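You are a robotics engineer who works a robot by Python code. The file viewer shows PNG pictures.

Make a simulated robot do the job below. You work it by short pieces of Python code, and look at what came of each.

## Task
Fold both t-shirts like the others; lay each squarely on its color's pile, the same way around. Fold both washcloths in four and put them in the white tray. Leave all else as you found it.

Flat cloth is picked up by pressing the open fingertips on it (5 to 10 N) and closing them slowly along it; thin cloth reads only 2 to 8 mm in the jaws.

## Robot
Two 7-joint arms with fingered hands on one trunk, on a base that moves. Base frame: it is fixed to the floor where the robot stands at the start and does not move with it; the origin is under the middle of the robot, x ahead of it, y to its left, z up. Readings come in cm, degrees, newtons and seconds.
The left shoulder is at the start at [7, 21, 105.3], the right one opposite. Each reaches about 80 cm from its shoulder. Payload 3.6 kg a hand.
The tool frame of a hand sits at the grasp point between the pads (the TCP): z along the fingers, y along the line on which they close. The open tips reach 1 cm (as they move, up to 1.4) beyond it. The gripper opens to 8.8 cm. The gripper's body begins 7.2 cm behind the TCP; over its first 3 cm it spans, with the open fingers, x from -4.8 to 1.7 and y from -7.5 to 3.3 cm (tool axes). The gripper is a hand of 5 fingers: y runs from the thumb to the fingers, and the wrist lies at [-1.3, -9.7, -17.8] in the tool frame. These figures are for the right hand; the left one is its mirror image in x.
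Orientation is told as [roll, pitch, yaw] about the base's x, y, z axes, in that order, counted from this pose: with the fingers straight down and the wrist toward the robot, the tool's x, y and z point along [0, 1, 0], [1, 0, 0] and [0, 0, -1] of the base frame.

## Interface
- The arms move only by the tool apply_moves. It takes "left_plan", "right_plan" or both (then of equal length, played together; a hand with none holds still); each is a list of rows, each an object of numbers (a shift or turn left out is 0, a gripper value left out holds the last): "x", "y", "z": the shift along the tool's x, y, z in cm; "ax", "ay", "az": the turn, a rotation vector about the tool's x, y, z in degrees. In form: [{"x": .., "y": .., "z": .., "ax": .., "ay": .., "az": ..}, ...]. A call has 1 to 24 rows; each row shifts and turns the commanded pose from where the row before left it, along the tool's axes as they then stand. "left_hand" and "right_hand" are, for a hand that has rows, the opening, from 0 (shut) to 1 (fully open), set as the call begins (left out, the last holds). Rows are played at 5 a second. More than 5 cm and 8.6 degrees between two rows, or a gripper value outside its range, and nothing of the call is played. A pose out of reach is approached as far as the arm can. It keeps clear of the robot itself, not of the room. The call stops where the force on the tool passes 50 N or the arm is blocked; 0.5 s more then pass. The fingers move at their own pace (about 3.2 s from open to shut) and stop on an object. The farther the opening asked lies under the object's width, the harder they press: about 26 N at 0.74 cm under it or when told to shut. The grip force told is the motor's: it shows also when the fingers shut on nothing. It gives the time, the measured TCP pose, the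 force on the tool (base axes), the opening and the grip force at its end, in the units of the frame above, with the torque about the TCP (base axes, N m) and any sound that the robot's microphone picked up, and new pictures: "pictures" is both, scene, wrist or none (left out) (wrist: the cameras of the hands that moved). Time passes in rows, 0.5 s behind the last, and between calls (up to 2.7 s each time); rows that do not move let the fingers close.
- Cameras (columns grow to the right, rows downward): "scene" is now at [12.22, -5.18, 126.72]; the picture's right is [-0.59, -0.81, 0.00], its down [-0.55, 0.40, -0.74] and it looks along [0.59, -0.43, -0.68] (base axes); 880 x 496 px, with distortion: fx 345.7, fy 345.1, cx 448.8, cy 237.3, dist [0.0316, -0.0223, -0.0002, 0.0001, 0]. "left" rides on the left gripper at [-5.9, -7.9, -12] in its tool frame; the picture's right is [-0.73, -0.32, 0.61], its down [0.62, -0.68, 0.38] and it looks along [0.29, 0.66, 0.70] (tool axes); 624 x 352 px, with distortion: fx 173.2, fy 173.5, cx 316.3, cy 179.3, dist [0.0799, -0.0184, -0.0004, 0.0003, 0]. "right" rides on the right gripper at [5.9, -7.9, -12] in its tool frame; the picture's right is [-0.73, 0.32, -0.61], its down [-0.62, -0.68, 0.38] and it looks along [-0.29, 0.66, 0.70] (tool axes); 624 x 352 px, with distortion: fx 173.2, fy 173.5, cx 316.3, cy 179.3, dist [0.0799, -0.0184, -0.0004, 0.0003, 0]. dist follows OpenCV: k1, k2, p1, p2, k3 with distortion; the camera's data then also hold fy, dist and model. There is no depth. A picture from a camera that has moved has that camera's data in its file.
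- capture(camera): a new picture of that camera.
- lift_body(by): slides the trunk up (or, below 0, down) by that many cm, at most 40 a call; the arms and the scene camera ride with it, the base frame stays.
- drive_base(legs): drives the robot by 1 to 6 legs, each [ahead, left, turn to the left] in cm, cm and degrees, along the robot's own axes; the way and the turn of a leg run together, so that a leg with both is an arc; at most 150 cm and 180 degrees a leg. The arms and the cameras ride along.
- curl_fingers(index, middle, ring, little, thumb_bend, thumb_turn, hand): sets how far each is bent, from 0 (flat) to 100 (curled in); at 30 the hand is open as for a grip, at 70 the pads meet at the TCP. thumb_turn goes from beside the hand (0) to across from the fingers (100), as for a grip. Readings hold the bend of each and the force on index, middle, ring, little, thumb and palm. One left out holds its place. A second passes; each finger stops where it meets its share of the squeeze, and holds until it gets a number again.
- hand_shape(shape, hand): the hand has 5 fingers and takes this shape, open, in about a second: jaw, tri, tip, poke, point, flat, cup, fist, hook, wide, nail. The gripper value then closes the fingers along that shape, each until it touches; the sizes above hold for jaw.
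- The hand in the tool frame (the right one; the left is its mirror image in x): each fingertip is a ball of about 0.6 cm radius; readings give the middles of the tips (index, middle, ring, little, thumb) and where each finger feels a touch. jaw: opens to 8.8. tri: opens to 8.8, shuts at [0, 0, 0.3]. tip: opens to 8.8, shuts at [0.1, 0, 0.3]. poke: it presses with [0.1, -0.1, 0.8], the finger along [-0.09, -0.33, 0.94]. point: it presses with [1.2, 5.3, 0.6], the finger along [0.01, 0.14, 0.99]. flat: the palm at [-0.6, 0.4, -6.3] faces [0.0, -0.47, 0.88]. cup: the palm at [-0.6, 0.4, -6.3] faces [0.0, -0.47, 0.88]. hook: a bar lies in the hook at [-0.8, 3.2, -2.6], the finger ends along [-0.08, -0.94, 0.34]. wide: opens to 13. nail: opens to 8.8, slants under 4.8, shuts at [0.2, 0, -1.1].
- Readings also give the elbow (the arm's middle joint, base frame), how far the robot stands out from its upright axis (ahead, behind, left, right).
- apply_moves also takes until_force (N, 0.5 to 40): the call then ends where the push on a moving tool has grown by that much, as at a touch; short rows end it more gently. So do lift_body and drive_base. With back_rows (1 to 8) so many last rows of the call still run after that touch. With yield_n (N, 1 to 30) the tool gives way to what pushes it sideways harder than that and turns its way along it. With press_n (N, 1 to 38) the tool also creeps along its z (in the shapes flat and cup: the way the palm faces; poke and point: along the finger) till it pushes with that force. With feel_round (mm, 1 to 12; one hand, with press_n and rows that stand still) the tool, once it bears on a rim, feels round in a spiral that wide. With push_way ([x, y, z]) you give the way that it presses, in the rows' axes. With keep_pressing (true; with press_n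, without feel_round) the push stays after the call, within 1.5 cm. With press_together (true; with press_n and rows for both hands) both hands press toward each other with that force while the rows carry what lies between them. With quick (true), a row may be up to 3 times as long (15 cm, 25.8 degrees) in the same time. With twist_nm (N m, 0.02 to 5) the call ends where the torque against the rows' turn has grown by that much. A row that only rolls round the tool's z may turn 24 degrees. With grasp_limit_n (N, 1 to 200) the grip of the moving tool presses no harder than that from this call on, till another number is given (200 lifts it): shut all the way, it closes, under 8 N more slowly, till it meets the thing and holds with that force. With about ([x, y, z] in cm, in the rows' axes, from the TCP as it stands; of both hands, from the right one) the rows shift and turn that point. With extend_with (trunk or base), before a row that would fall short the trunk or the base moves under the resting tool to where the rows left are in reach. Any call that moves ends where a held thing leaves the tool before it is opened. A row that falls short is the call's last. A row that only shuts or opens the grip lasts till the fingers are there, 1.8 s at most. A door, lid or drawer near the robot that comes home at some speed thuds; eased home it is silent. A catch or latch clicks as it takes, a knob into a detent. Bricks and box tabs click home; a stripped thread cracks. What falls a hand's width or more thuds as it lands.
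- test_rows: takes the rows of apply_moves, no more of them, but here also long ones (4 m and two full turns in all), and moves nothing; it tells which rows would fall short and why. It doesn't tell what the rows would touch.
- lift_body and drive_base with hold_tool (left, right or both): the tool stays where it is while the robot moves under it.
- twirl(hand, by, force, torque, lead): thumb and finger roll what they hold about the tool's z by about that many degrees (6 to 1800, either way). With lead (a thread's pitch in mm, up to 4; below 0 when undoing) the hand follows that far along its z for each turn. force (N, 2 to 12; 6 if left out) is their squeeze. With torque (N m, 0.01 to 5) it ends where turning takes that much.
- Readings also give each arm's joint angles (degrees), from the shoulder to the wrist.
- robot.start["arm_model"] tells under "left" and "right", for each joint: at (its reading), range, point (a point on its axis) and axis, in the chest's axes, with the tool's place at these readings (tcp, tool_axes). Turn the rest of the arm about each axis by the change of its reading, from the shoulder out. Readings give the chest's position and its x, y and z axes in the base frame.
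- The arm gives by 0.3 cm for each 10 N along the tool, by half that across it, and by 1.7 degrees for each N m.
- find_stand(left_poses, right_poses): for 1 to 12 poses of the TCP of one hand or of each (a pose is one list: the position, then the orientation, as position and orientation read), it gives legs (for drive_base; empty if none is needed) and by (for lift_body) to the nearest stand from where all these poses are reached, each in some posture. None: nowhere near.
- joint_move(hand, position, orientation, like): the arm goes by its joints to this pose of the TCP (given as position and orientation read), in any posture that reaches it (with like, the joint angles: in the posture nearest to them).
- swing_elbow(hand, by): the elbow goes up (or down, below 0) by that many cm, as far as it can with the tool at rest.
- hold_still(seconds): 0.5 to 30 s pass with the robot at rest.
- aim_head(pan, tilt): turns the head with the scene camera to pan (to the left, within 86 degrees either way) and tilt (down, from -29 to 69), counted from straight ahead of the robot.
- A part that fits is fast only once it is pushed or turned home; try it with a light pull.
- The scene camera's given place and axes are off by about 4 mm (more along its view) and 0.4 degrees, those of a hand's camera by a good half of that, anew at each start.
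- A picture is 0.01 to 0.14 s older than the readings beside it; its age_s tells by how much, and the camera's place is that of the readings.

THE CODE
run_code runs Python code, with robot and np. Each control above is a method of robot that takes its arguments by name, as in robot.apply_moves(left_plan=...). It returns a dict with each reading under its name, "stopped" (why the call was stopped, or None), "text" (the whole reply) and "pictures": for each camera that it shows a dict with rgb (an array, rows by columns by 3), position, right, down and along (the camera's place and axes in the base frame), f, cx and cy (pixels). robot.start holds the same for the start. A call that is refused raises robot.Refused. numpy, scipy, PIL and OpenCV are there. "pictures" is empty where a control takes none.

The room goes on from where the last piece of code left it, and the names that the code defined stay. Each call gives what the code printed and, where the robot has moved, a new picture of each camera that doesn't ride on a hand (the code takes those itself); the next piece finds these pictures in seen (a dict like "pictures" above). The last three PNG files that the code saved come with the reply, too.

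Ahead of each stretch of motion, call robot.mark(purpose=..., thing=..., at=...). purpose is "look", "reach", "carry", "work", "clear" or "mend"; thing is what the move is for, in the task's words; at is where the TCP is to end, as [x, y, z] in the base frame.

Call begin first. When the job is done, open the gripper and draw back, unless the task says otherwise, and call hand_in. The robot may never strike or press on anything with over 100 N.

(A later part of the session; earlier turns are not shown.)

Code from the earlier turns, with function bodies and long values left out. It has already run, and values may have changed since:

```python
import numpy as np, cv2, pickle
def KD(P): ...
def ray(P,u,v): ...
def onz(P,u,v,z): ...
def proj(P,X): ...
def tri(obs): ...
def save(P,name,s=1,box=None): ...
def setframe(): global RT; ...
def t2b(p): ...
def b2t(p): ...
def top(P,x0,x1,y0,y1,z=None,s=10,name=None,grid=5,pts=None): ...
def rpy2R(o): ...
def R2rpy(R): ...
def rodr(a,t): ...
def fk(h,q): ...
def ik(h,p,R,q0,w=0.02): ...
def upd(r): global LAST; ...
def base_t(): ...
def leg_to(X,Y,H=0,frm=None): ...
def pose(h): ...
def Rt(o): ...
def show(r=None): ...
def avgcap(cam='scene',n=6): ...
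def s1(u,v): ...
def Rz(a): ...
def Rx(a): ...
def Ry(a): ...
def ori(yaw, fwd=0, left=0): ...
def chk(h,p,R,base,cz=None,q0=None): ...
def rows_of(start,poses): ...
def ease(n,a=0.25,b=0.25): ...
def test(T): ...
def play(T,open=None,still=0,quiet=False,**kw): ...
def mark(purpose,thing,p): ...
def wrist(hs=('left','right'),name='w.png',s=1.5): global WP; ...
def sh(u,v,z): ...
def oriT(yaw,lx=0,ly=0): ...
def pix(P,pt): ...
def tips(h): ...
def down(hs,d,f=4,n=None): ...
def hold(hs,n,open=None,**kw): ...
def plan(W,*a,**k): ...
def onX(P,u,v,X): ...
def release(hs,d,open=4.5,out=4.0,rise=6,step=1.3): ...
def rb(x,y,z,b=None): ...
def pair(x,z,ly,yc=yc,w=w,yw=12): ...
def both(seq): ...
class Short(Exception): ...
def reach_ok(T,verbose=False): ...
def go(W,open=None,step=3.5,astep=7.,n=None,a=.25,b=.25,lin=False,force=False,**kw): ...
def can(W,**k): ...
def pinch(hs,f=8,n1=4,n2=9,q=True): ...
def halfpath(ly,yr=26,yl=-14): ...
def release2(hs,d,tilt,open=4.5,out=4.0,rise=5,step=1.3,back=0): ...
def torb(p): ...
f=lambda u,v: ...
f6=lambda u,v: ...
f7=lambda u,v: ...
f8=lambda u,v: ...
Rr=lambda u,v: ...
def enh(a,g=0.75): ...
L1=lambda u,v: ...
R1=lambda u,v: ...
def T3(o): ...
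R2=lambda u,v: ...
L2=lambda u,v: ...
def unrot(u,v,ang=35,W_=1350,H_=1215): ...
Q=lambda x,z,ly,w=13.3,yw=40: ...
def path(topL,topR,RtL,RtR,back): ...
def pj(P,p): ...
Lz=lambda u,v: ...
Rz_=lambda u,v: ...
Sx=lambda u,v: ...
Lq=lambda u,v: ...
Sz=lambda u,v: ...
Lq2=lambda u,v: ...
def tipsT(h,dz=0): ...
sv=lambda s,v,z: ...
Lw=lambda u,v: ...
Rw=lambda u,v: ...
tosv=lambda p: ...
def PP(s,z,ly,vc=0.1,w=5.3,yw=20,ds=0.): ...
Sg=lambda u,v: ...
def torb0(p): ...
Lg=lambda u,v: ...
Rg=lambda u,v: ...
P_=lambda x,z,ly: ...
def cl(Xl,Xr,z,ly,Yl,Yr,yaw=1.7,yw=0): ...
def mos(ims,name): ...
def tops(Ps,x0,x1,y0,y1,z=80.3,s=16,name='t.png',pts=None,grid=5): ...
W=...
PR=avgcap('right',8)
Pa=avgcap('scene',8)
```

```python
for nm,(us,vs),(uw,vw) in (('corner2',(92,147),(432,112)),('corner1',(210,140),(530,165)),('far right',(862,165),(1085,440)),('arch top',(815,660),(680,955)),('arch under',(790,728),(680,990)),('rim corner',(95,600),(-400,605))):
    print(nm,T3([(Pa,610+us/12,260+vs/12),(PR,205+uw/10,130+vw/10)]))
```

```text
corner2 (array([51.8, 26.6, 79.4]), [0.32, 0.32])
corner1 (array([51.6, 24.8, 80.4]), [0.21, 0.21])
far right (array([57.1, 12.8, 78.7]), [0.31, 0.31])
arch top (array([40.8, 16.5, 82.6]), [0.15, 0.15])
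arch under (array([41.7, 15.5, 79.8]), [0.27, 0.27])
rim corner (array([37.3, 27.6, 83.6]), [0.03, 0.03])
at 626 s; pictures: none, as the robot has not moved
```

```python
mark('mend','pink washcloth',(50.8,19.8,82))
W={'right':[(np.array([46.5,18.8,90.]),oriT(10,0,-2)),(np.array([50.7,19.8,84.3]),oriT(16,0,-5))]}
go(W,step=2.5)
wrist(('right',),s=2.5)
Pa=avgcap('scene',3)
PR=avgcap('right',3)
tp=tipsT('right');print(np.round(tp,1).tolist())
tops([PR,Pa],36,64,5,32,z=81.5,s=26,grid=2)
```

```text
t 628.2 stopped None base [-22.   40.1  20.1] chest z 118.29
  left [ 9.95 66.54 88.  ] [ 0.  -5.9  5.6] F [-0.5  0.2  0.4] open 4.37 gf 0.0 ff [0.0, 0.1, 0.0, 0.0, 0.1, 0.0] q [22, 53, -51, 141, 16, -77, 55]
  right [50.63 19.84 84.25] [ 0.4  5.3 16. ] F [-0.   0.1 -0.3] open 3.47 gf 0.0 ff [0.0, 0.0, 0.0, 0.0, 0.0, 0.0] q [69, 57, -86, 63, 78, -42, 16]
   ["right joints allow a turn about the tool's z of: [90.0, -40.0]"]
[[52.7, 20.9, 83.7], [53.1, 19.7, 83.6], [53.6, 18.3, 84.0], [54.1, 17.1, 85.0], [48.3, 19.2, 84.2]]
at 628 s; pictures: scene, w.png, t.png
```

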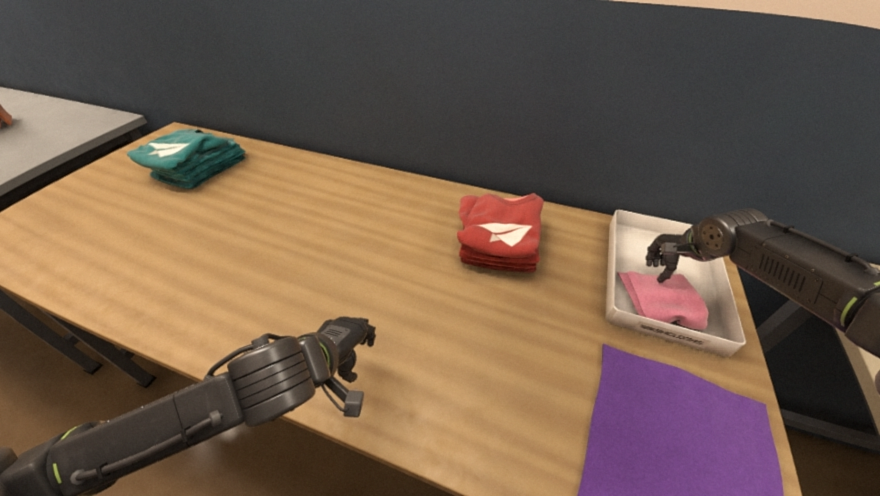

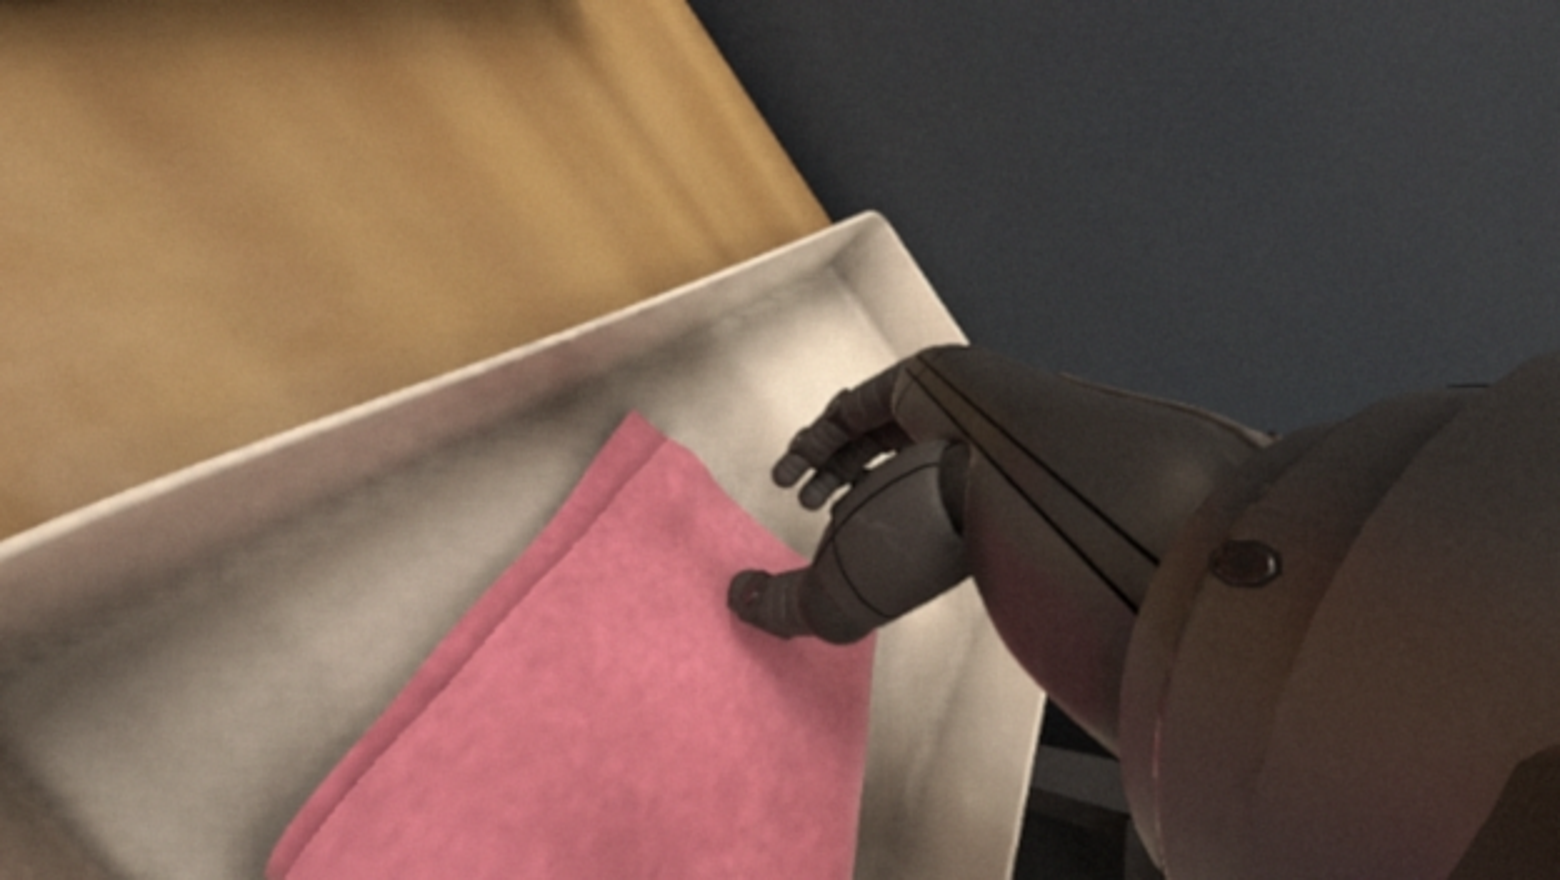

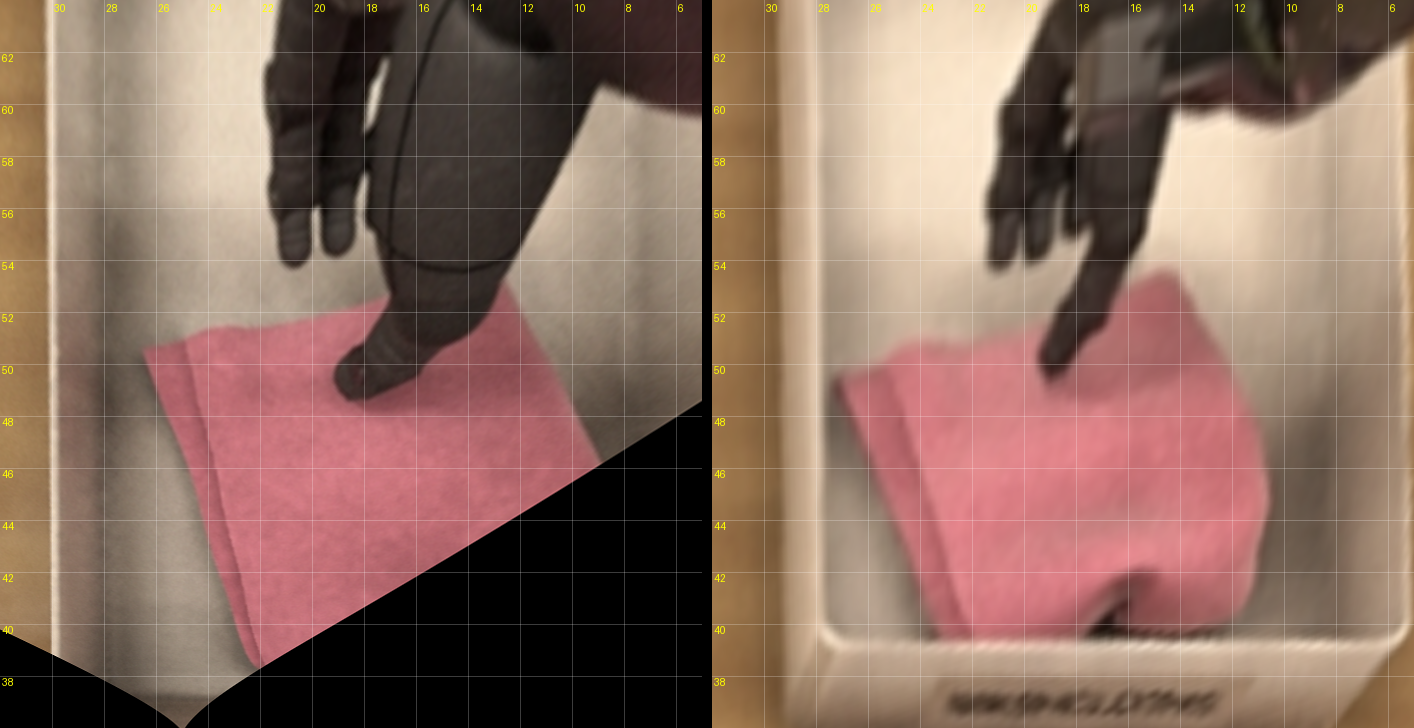

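```python
go({'right':[(np.array([50.6,19.8,82.3]),oriT(16,0,-5))]},step=.7,quiet=True)
pinch(['right'],7,n2=7)
wrist(('right',),s=2.5)
Pa=avgcap('scene',3)
save(Pa,'a.png',5,box=(560,180,820,380))
```

```text
t 633.9 stopped None base [-22.   40.1  20.1] chest z 118.29
  left [ 9.89 66.57 88.01] [-0.1 -6.   5.6] F [-0.5 -0.4  0.3] open 4.37 gf 0.0 ff [0.0, 0.0, 0.1, 0.0, 0.1, 0.0] q [22, 53, -51, 141, 16, -77, 55]
  right [50.54 19.87 82.12] [ 0.   4.9 16. ] F [-1.4 -0.3  6.9] open 0.0 gf 26.2 ff [0.0, 0.0, 0.1, 0.1, 0.0, 0.1] q [67, 55, -86, 61, 77, -39, 15]
   ["right joints allow a turn about the tool's z of: [90.0, -40.0]"]
   right tips [[0.48, -0.05, 0.16], [-0.98, -0.1, 0.42], [-2.27, -0.27, 0.01], [-3.55, 0.01, -1.02], [-0.02, -1.22, 0.13]]
at 634 s; pictures: scene, w.png, a.png
```

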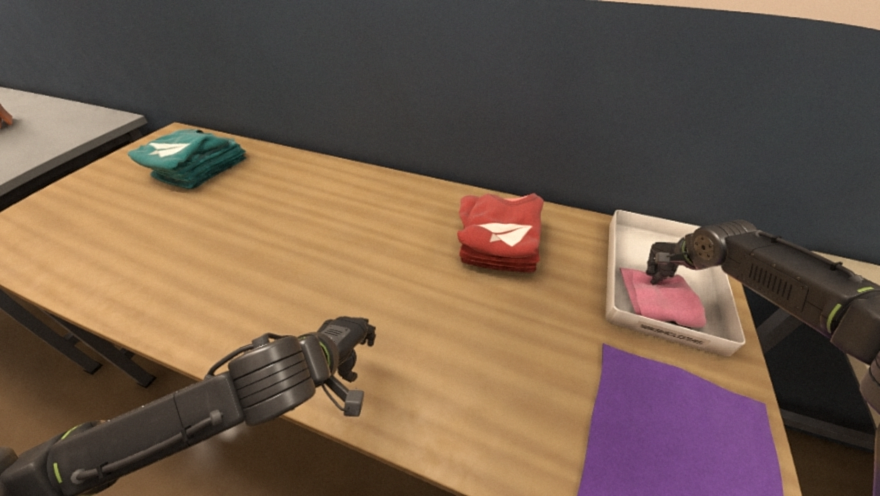

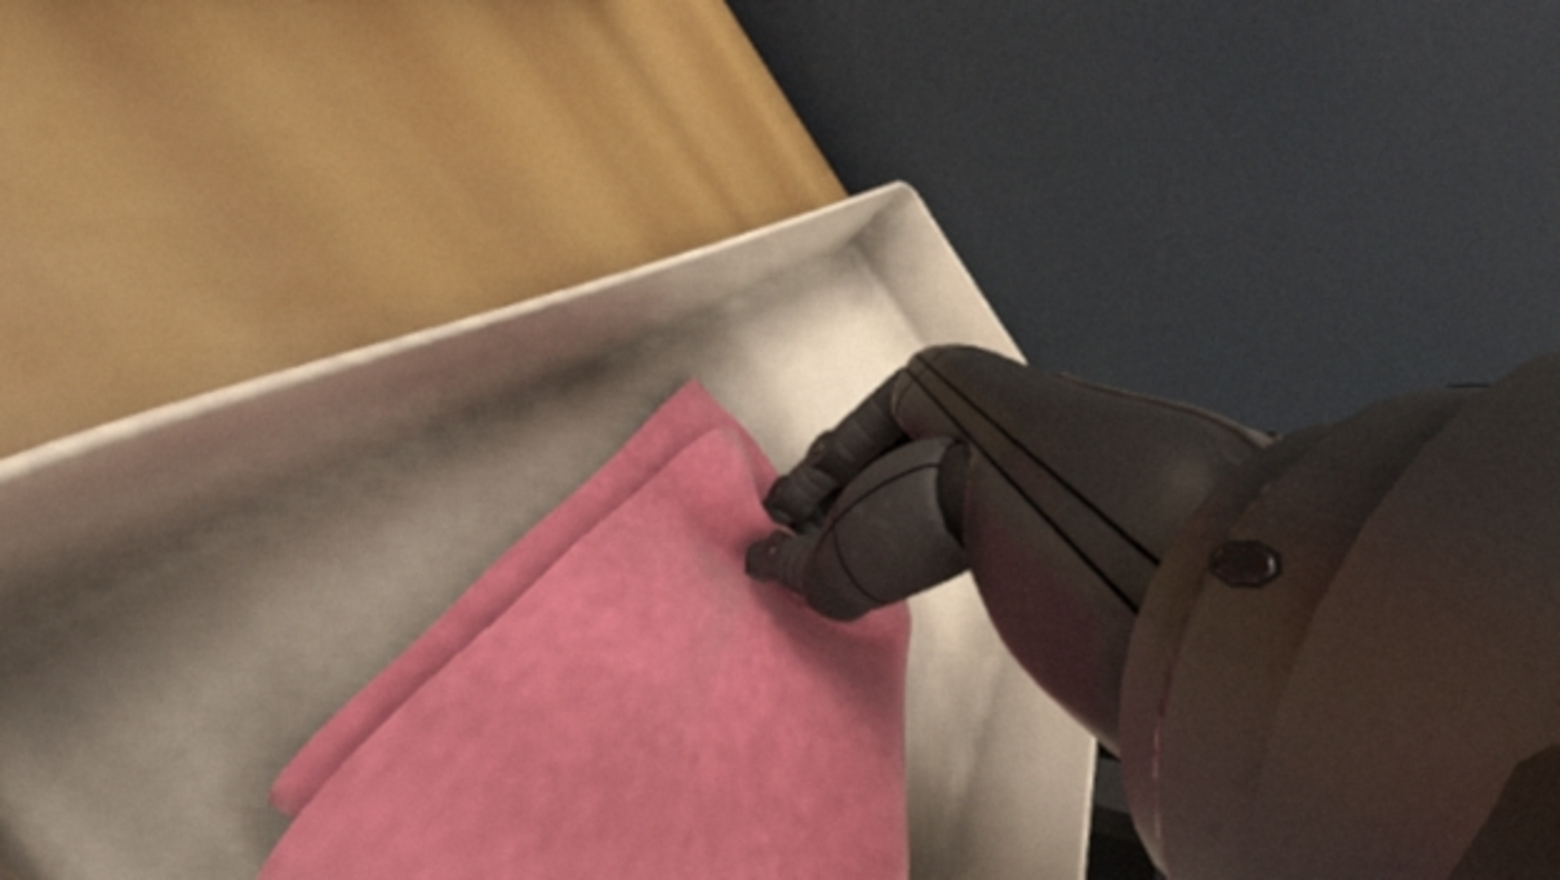

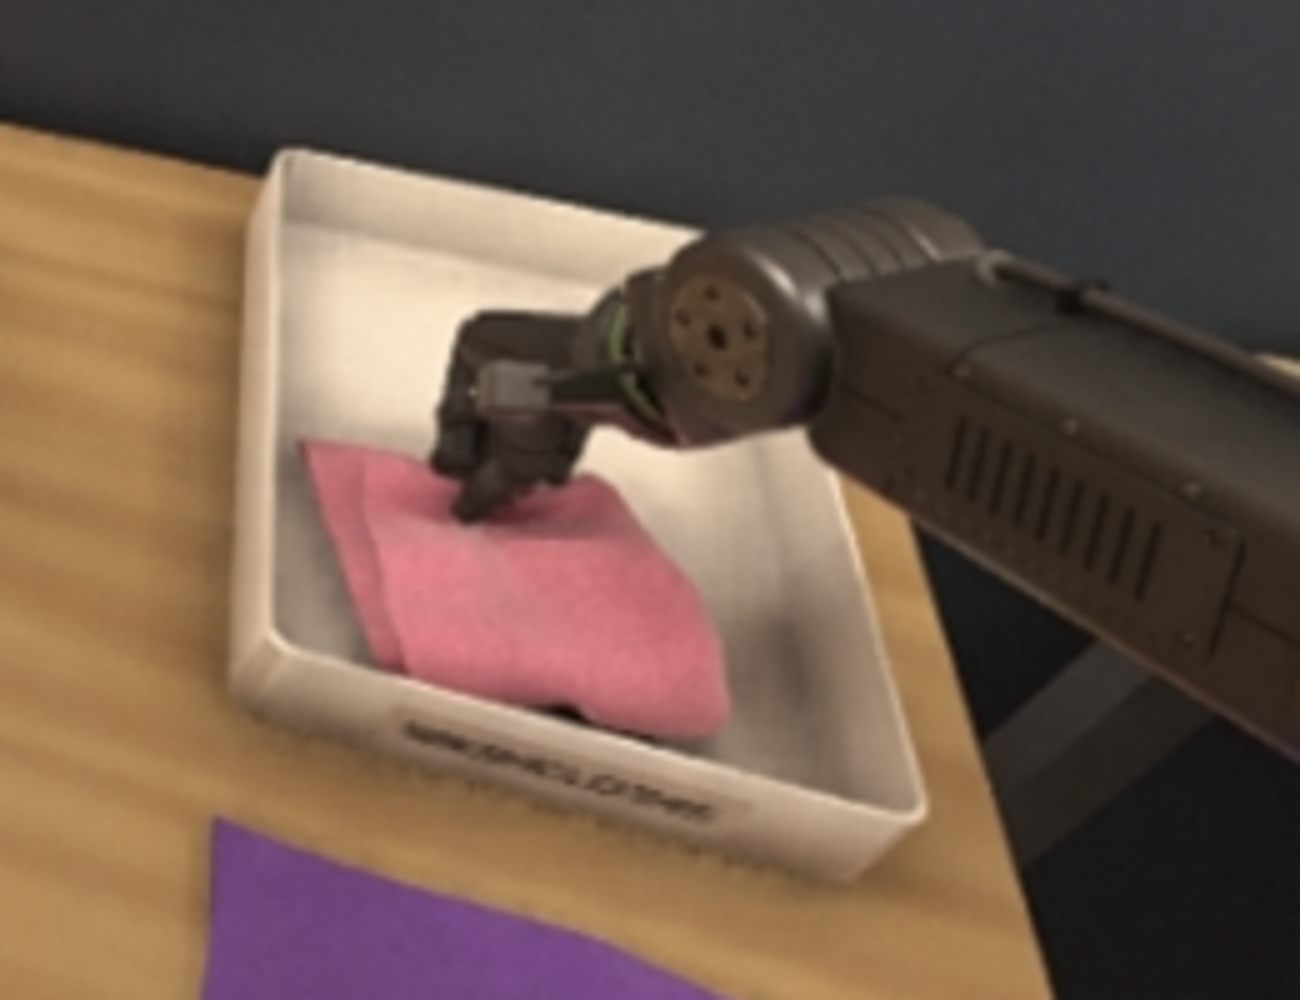

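```python
go({'right':[(np.array([49.6,19.5,86.0]),oriT(15,0,-5))]},step=.8)
wrist(('right',),s=2.5)
Pa=avgcap('scene',3)
save(Pa,'a.png',5,box=(560,180,820,380))
```

```text
t 635.7 stopped None base [-22.   40.1  20.1] chest z 118.28
  left [ 9.95 66.54 88.  ] [-0.1 -5.9  5.6] F [-0.2  0.   0.4] open 4.37 gf 0.1 ff [0.1, 0.0, 0.0, 0.1, 0.0, 0.0] q [22, 53, -51, 141, 16, -77, 55]
  right [49.62 19.42 85.58] [-0.  5. 15.] F [-0.1 -0.3 -0.7] open 0.0 gf 26.2 ff [0.1, 0.0, 0.0, 0.0, 0.0, 0.1] q [70, 60, -85, 69, 74, -44, 21]
   ["right joints allow a turn about the tool's z of: [100.0, -50.0]"]
at 636 s; pictures: scene, w.png, a.png
```

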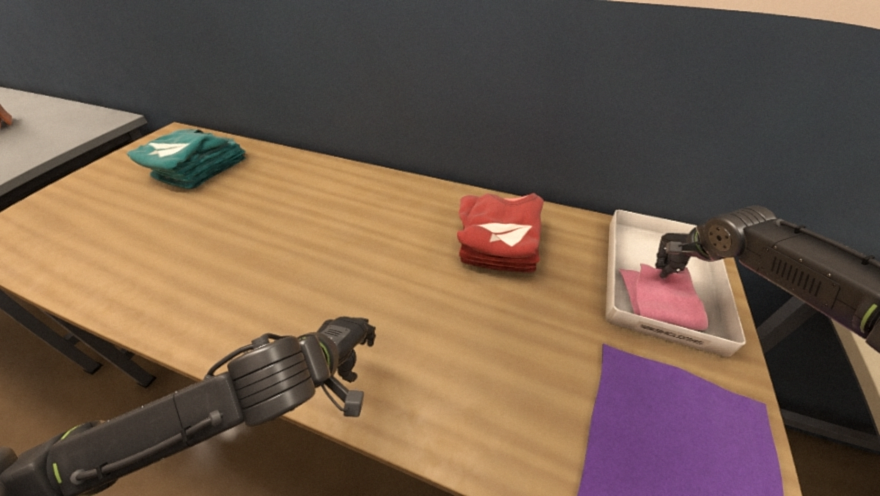

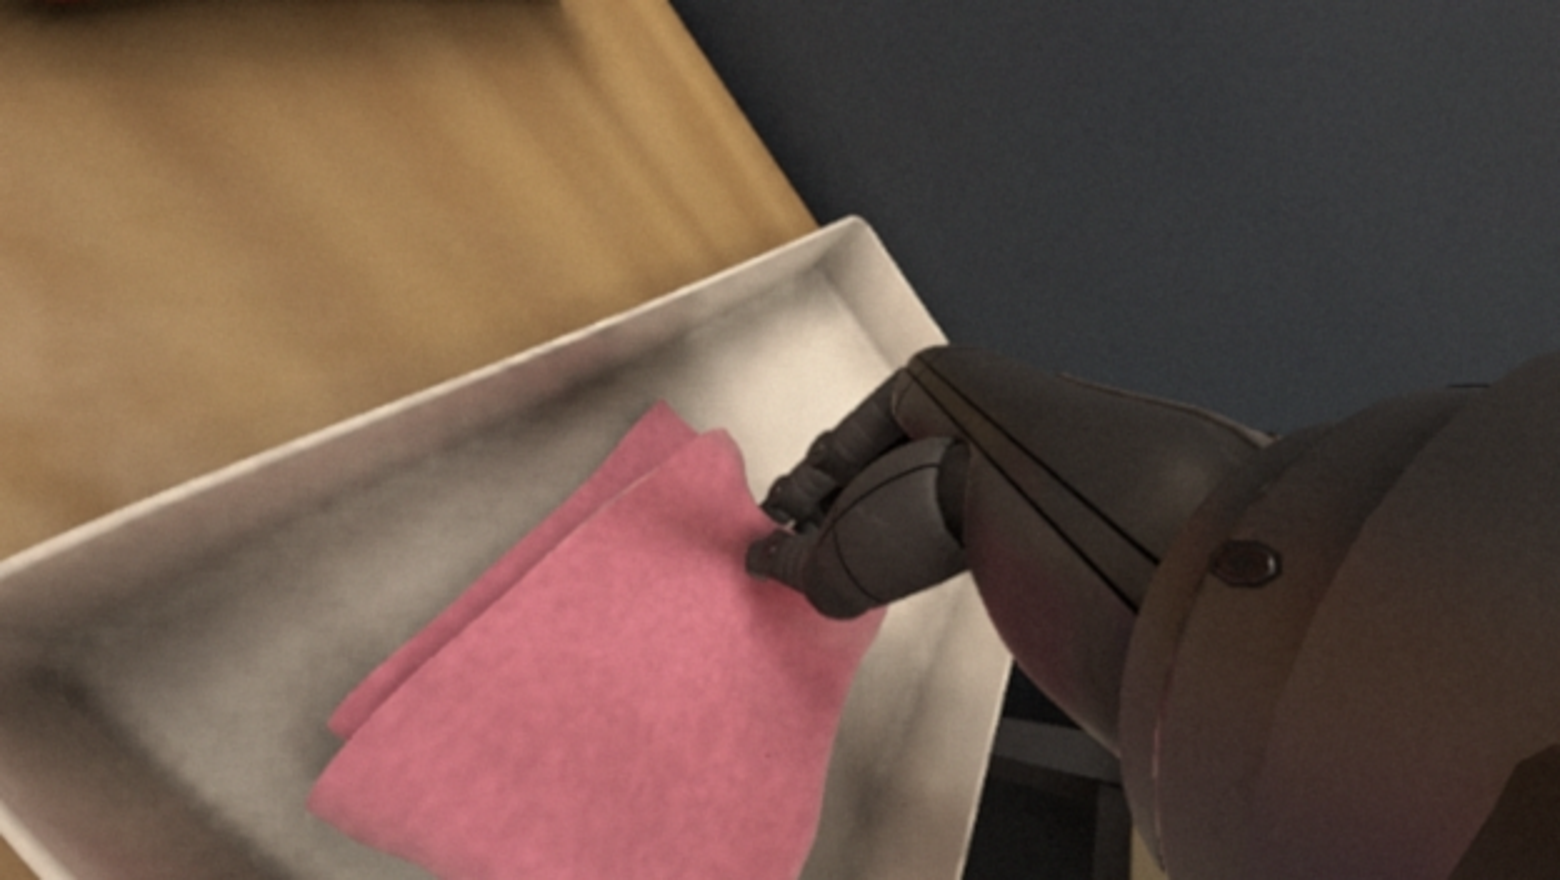

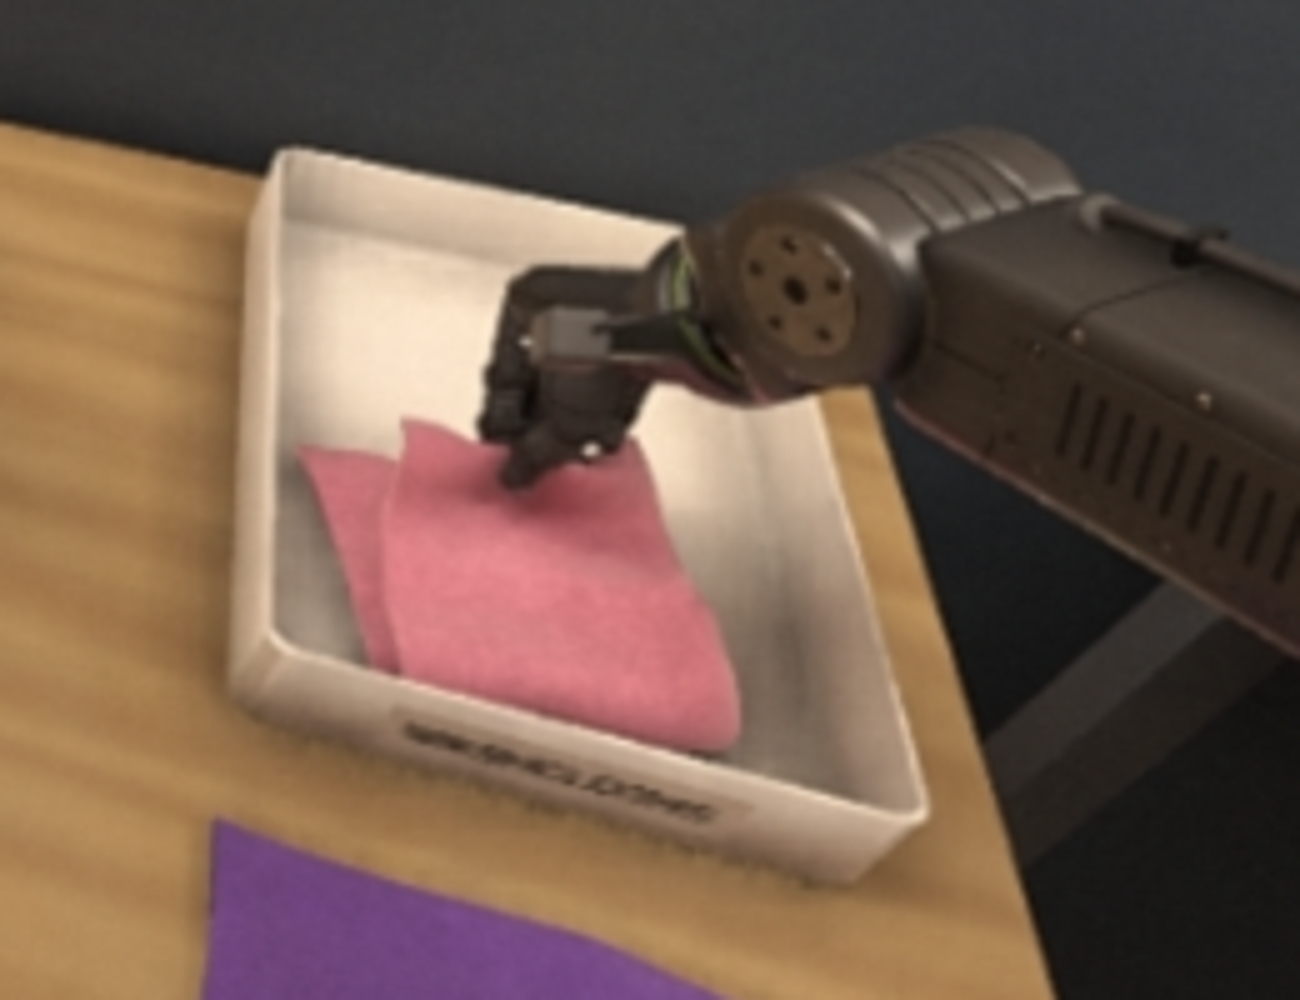

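```python
go({'right':[(np.array([50.9,19.9,82.9]),oriT(16,0,-5))]},step=1.0,quiet=True)
go({'right':[(np.array([50.8,19.9,83.2]),oriT(16,0,-7)),(np.array([50.4,19.8,84.0]),oriT(16,0,-10))]},open=4.4,n=7)
wrist(('right',),s=2.5)
Pa=avgcap('scene',3)
PR=avgcap('right',3)
tp=tipsT('right');print(np.round(tp,1).tolist())
tops([PR,Pa],36,64,5,32,z=81.5,s=26,grid=2)
```

```text
t 638.7 stopped None base [-22.   40.1  20.1] chest z 118.28
  left [ 9.95 66.54 88.  ] [ 0.  -5.9  5.6] F [0.  0.1 0.6] open 4.37 gf 0.1 ff [0.0, 0.0, 0.0, 0.1, 0.0, 0.0] q [22, 53, -51, 141, 16, -77, 55]
  right [50.42 19.79 83.91] [-0.1  9.8 16. ] F [-0.  -0.2 -0.2] open 4.39 gf 0.0 ff [0.1, 0.0, 0.1, 0.1, 0.0, 0.1] q [69, 54, -84, 59, 79, -48, 12]
   ["right joints allow a turn about the tool's z of: [80.0, -30.0]"]
[[52.9, 20.9, 83.2], [53.3, 19.6, 83.2], [53.7, 18.3, 83.5], [54.5, 17.2, 84.5], [47.7, 19.0, 84.2]]
at 639 s; pictures: scene, w.png, t.png
```

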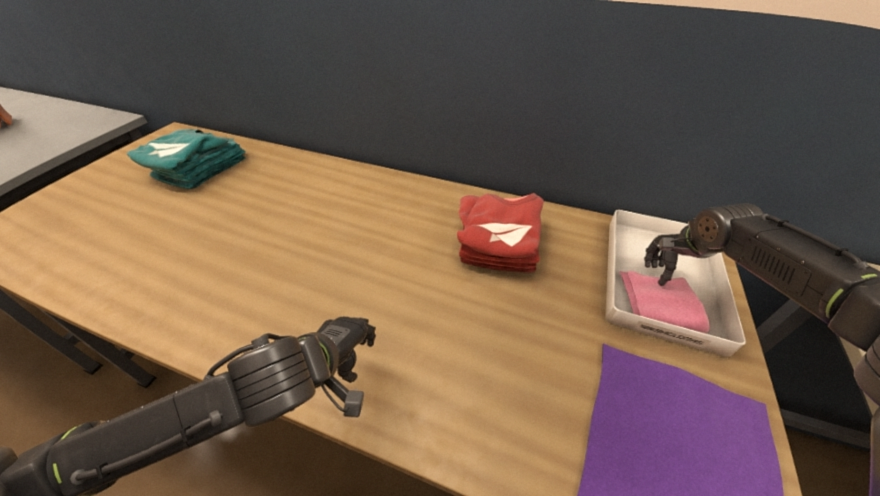

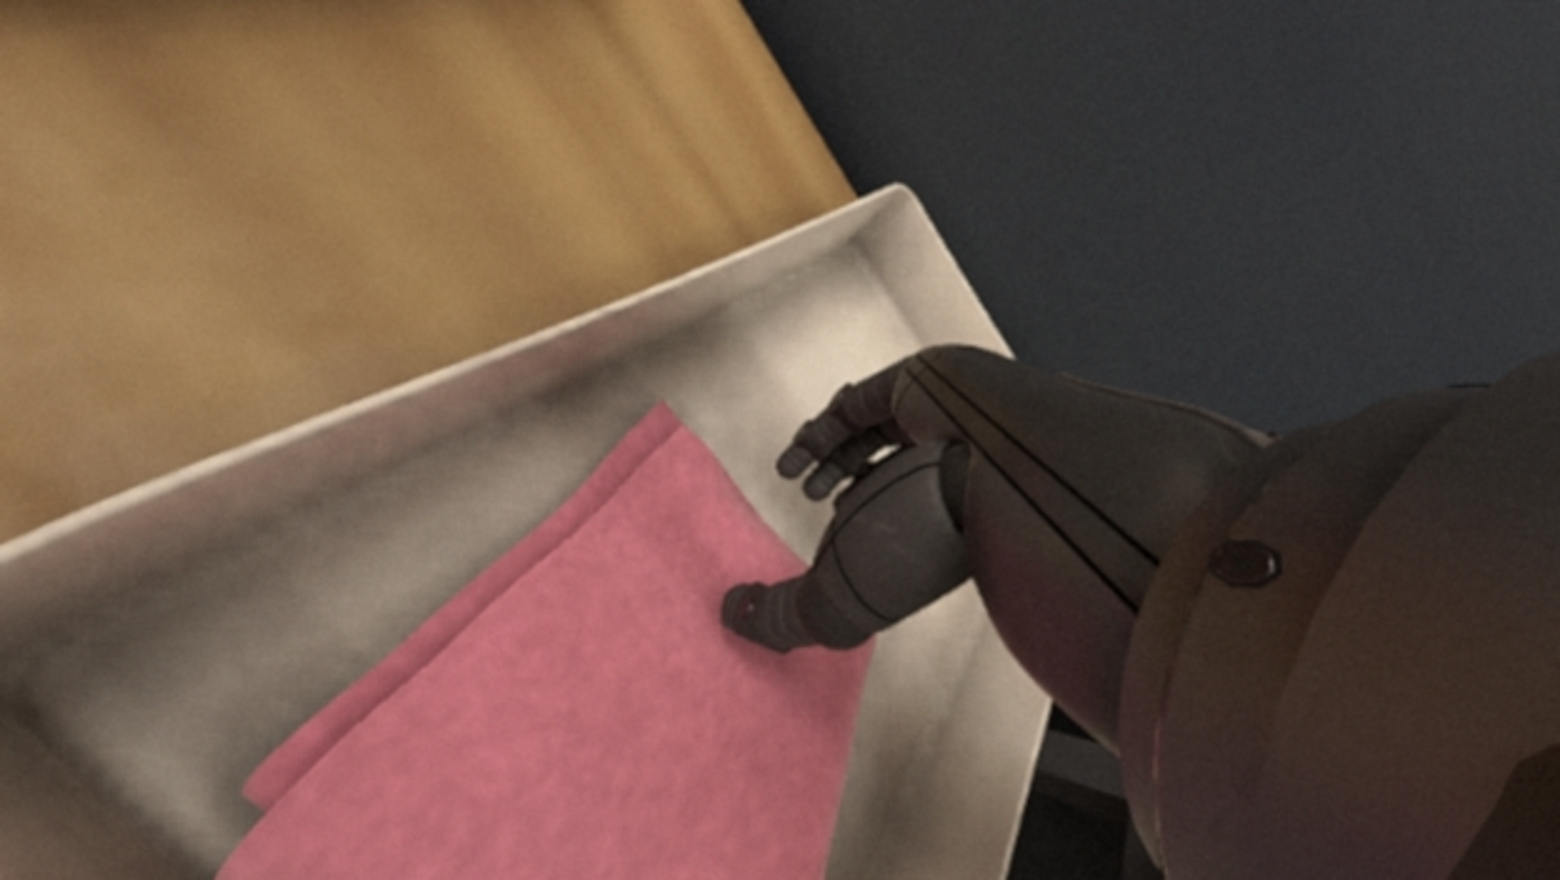

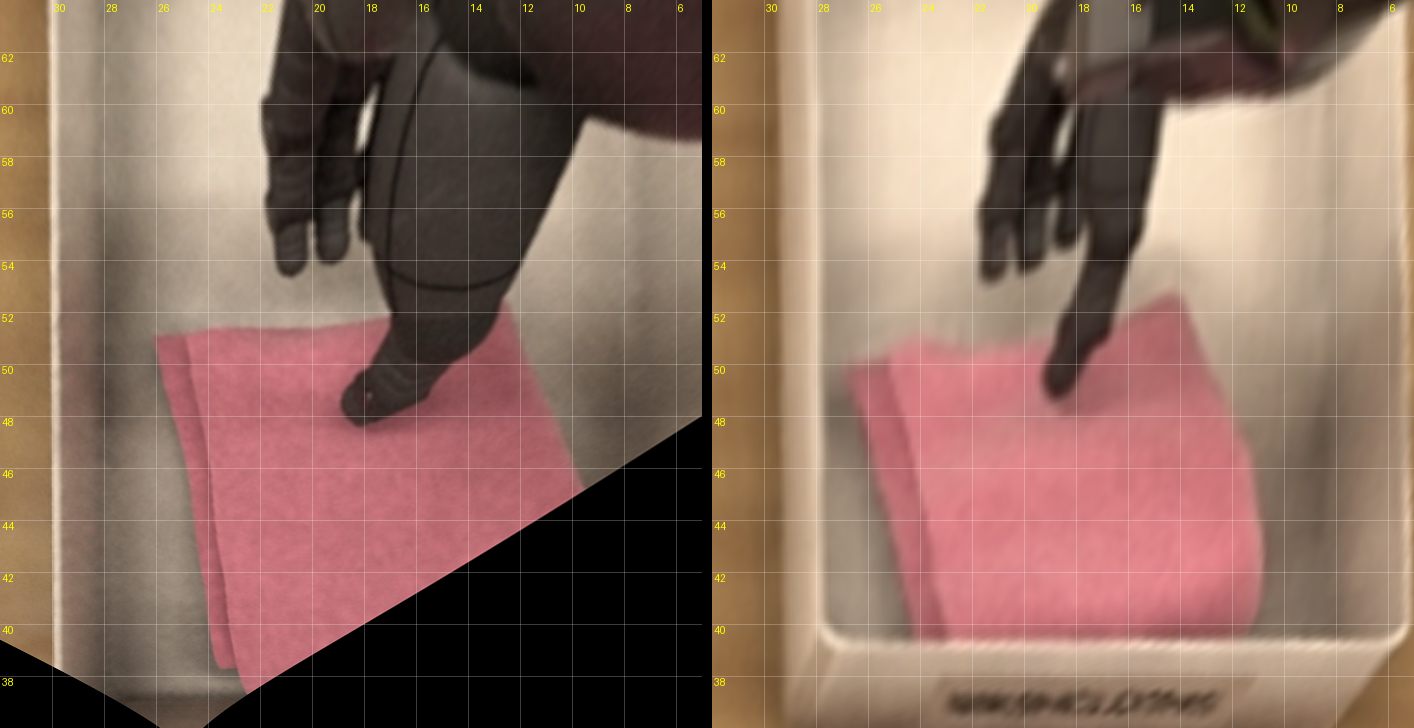

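```python
go({'right':[(np.array([49.7,19.3,82.4]),oriT(10,0,-10))]},step=.6,quiet=True)
pinch(['right'],9,n2=9)
wrist(('right',),s=2.5)
Pa=avgcap('scene',3)
save(Pa,'a.png',5,box=(560,180,820,380))
```

```text
t 645.5 stopped None base [-22.   40.1  20.2] chest z 118.29
  left [ 9.88 66.58 88.02] [-0.1 -6.   5.6] F [-0.2  0.4  0.4] open 4.37 gf 0.2 ff [0.0, 0.1, 0.1, 0.0, 0.0, 0.1] q [22, 53, -51, 141, 16, -77, 55]
  right [49.53 19.29 81.89] [-0.  10.1 10. ] F [-0.8 -1.1  9.3] open 0.0 gf 25.7 ff [0.1, 0.0, 0.1, 0.0, 0.0, 0.1] q [67, 54, -84, 60, 75, -46, 22]
   ["right joints allow a turn about the tool's z of: [80.0, -40.0]"]
   right tips [[0.52, -0.21, 0.21], [-0.95, -0.2, 0.38], [-2.24, -0.09, 0.09], [-3.42, 0.08, -1.07], [-0.04, -1.91, 0.19]]
at 646 s; pictures: scene, w.png, a.png
```

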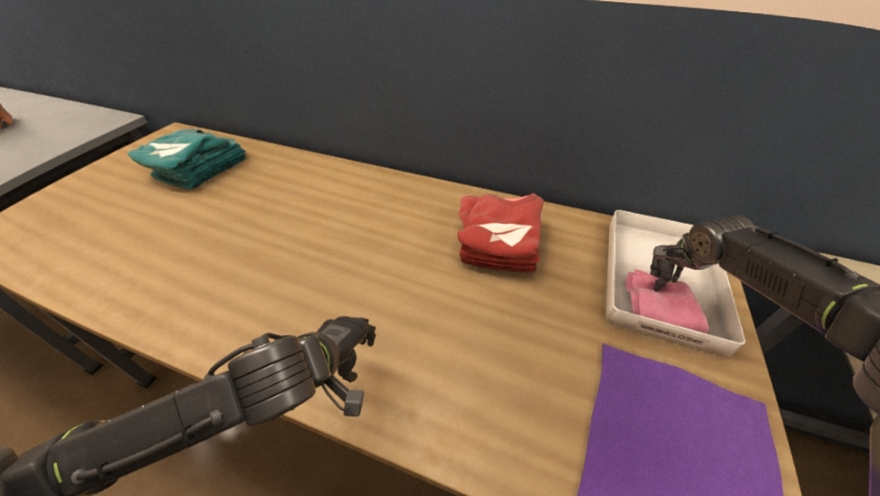

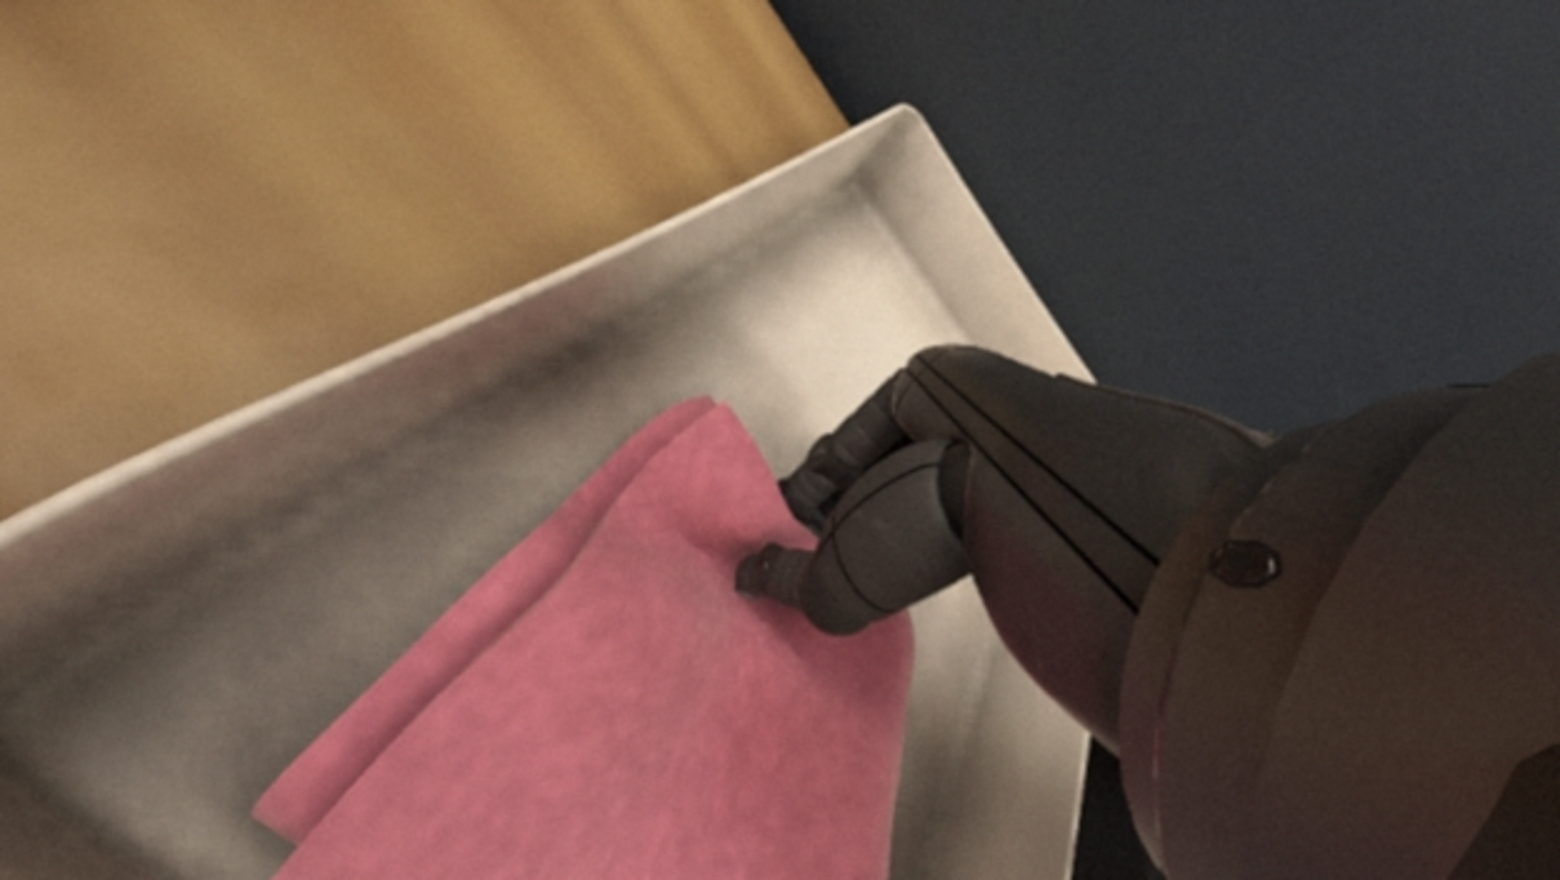

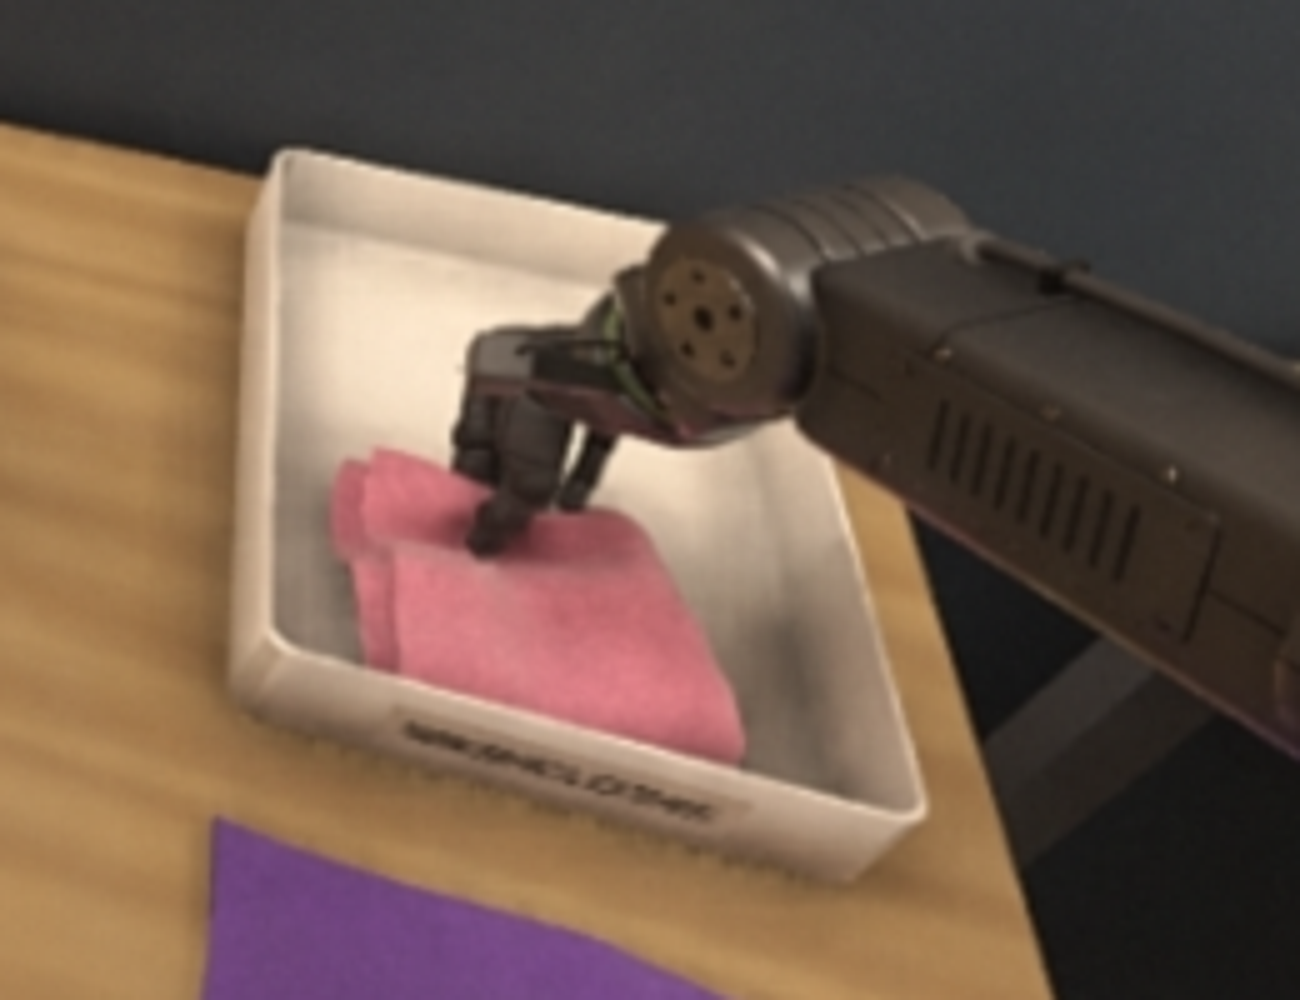

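```python
W={'right':[(np.array([48,19.0,86.]),oriT(9,0,-9)),(np.array([44,18.4,94.]),oriT(5,0,-5)),(np.array([43,18.2,103.]),oriT(2,0,-2))]}
go(W,step=1.6)
wrist(('right',),s=2.5)
Pa=avgcap('scene',3)
save(Pa,'a.png',5,box=(560,150,840,380))
```

```text
t 649.4 stopped None base [-22.   40.1  20.1] chest z 118.28
  left [ 9.96 66.53 88.  ] [ 0.  -5.9  5.6] F [-0.4  0.1  0.5] open 4.37 gf 0.1 ff [0.0, 0.0, 0.1, 0.1, 0.0, 0.0] q [22, 53, -51, 141, 16, -77, 55]
  right [ 42.98  18.15 102.55] [0.5 2.3 2. ] F [ 0.   0.2 -0.8] open 0.0 gf 25.9 ff [0.0, 0.1, 0.0, 0.0, 0.0, 0.0] q [80, 77, -73, 101, 66, -71, 44]
   ["right joints allow a turn about the tool's z of: [20.0, -80.0]"]
at 650 s; pictures: scene, w.png, a.png
```

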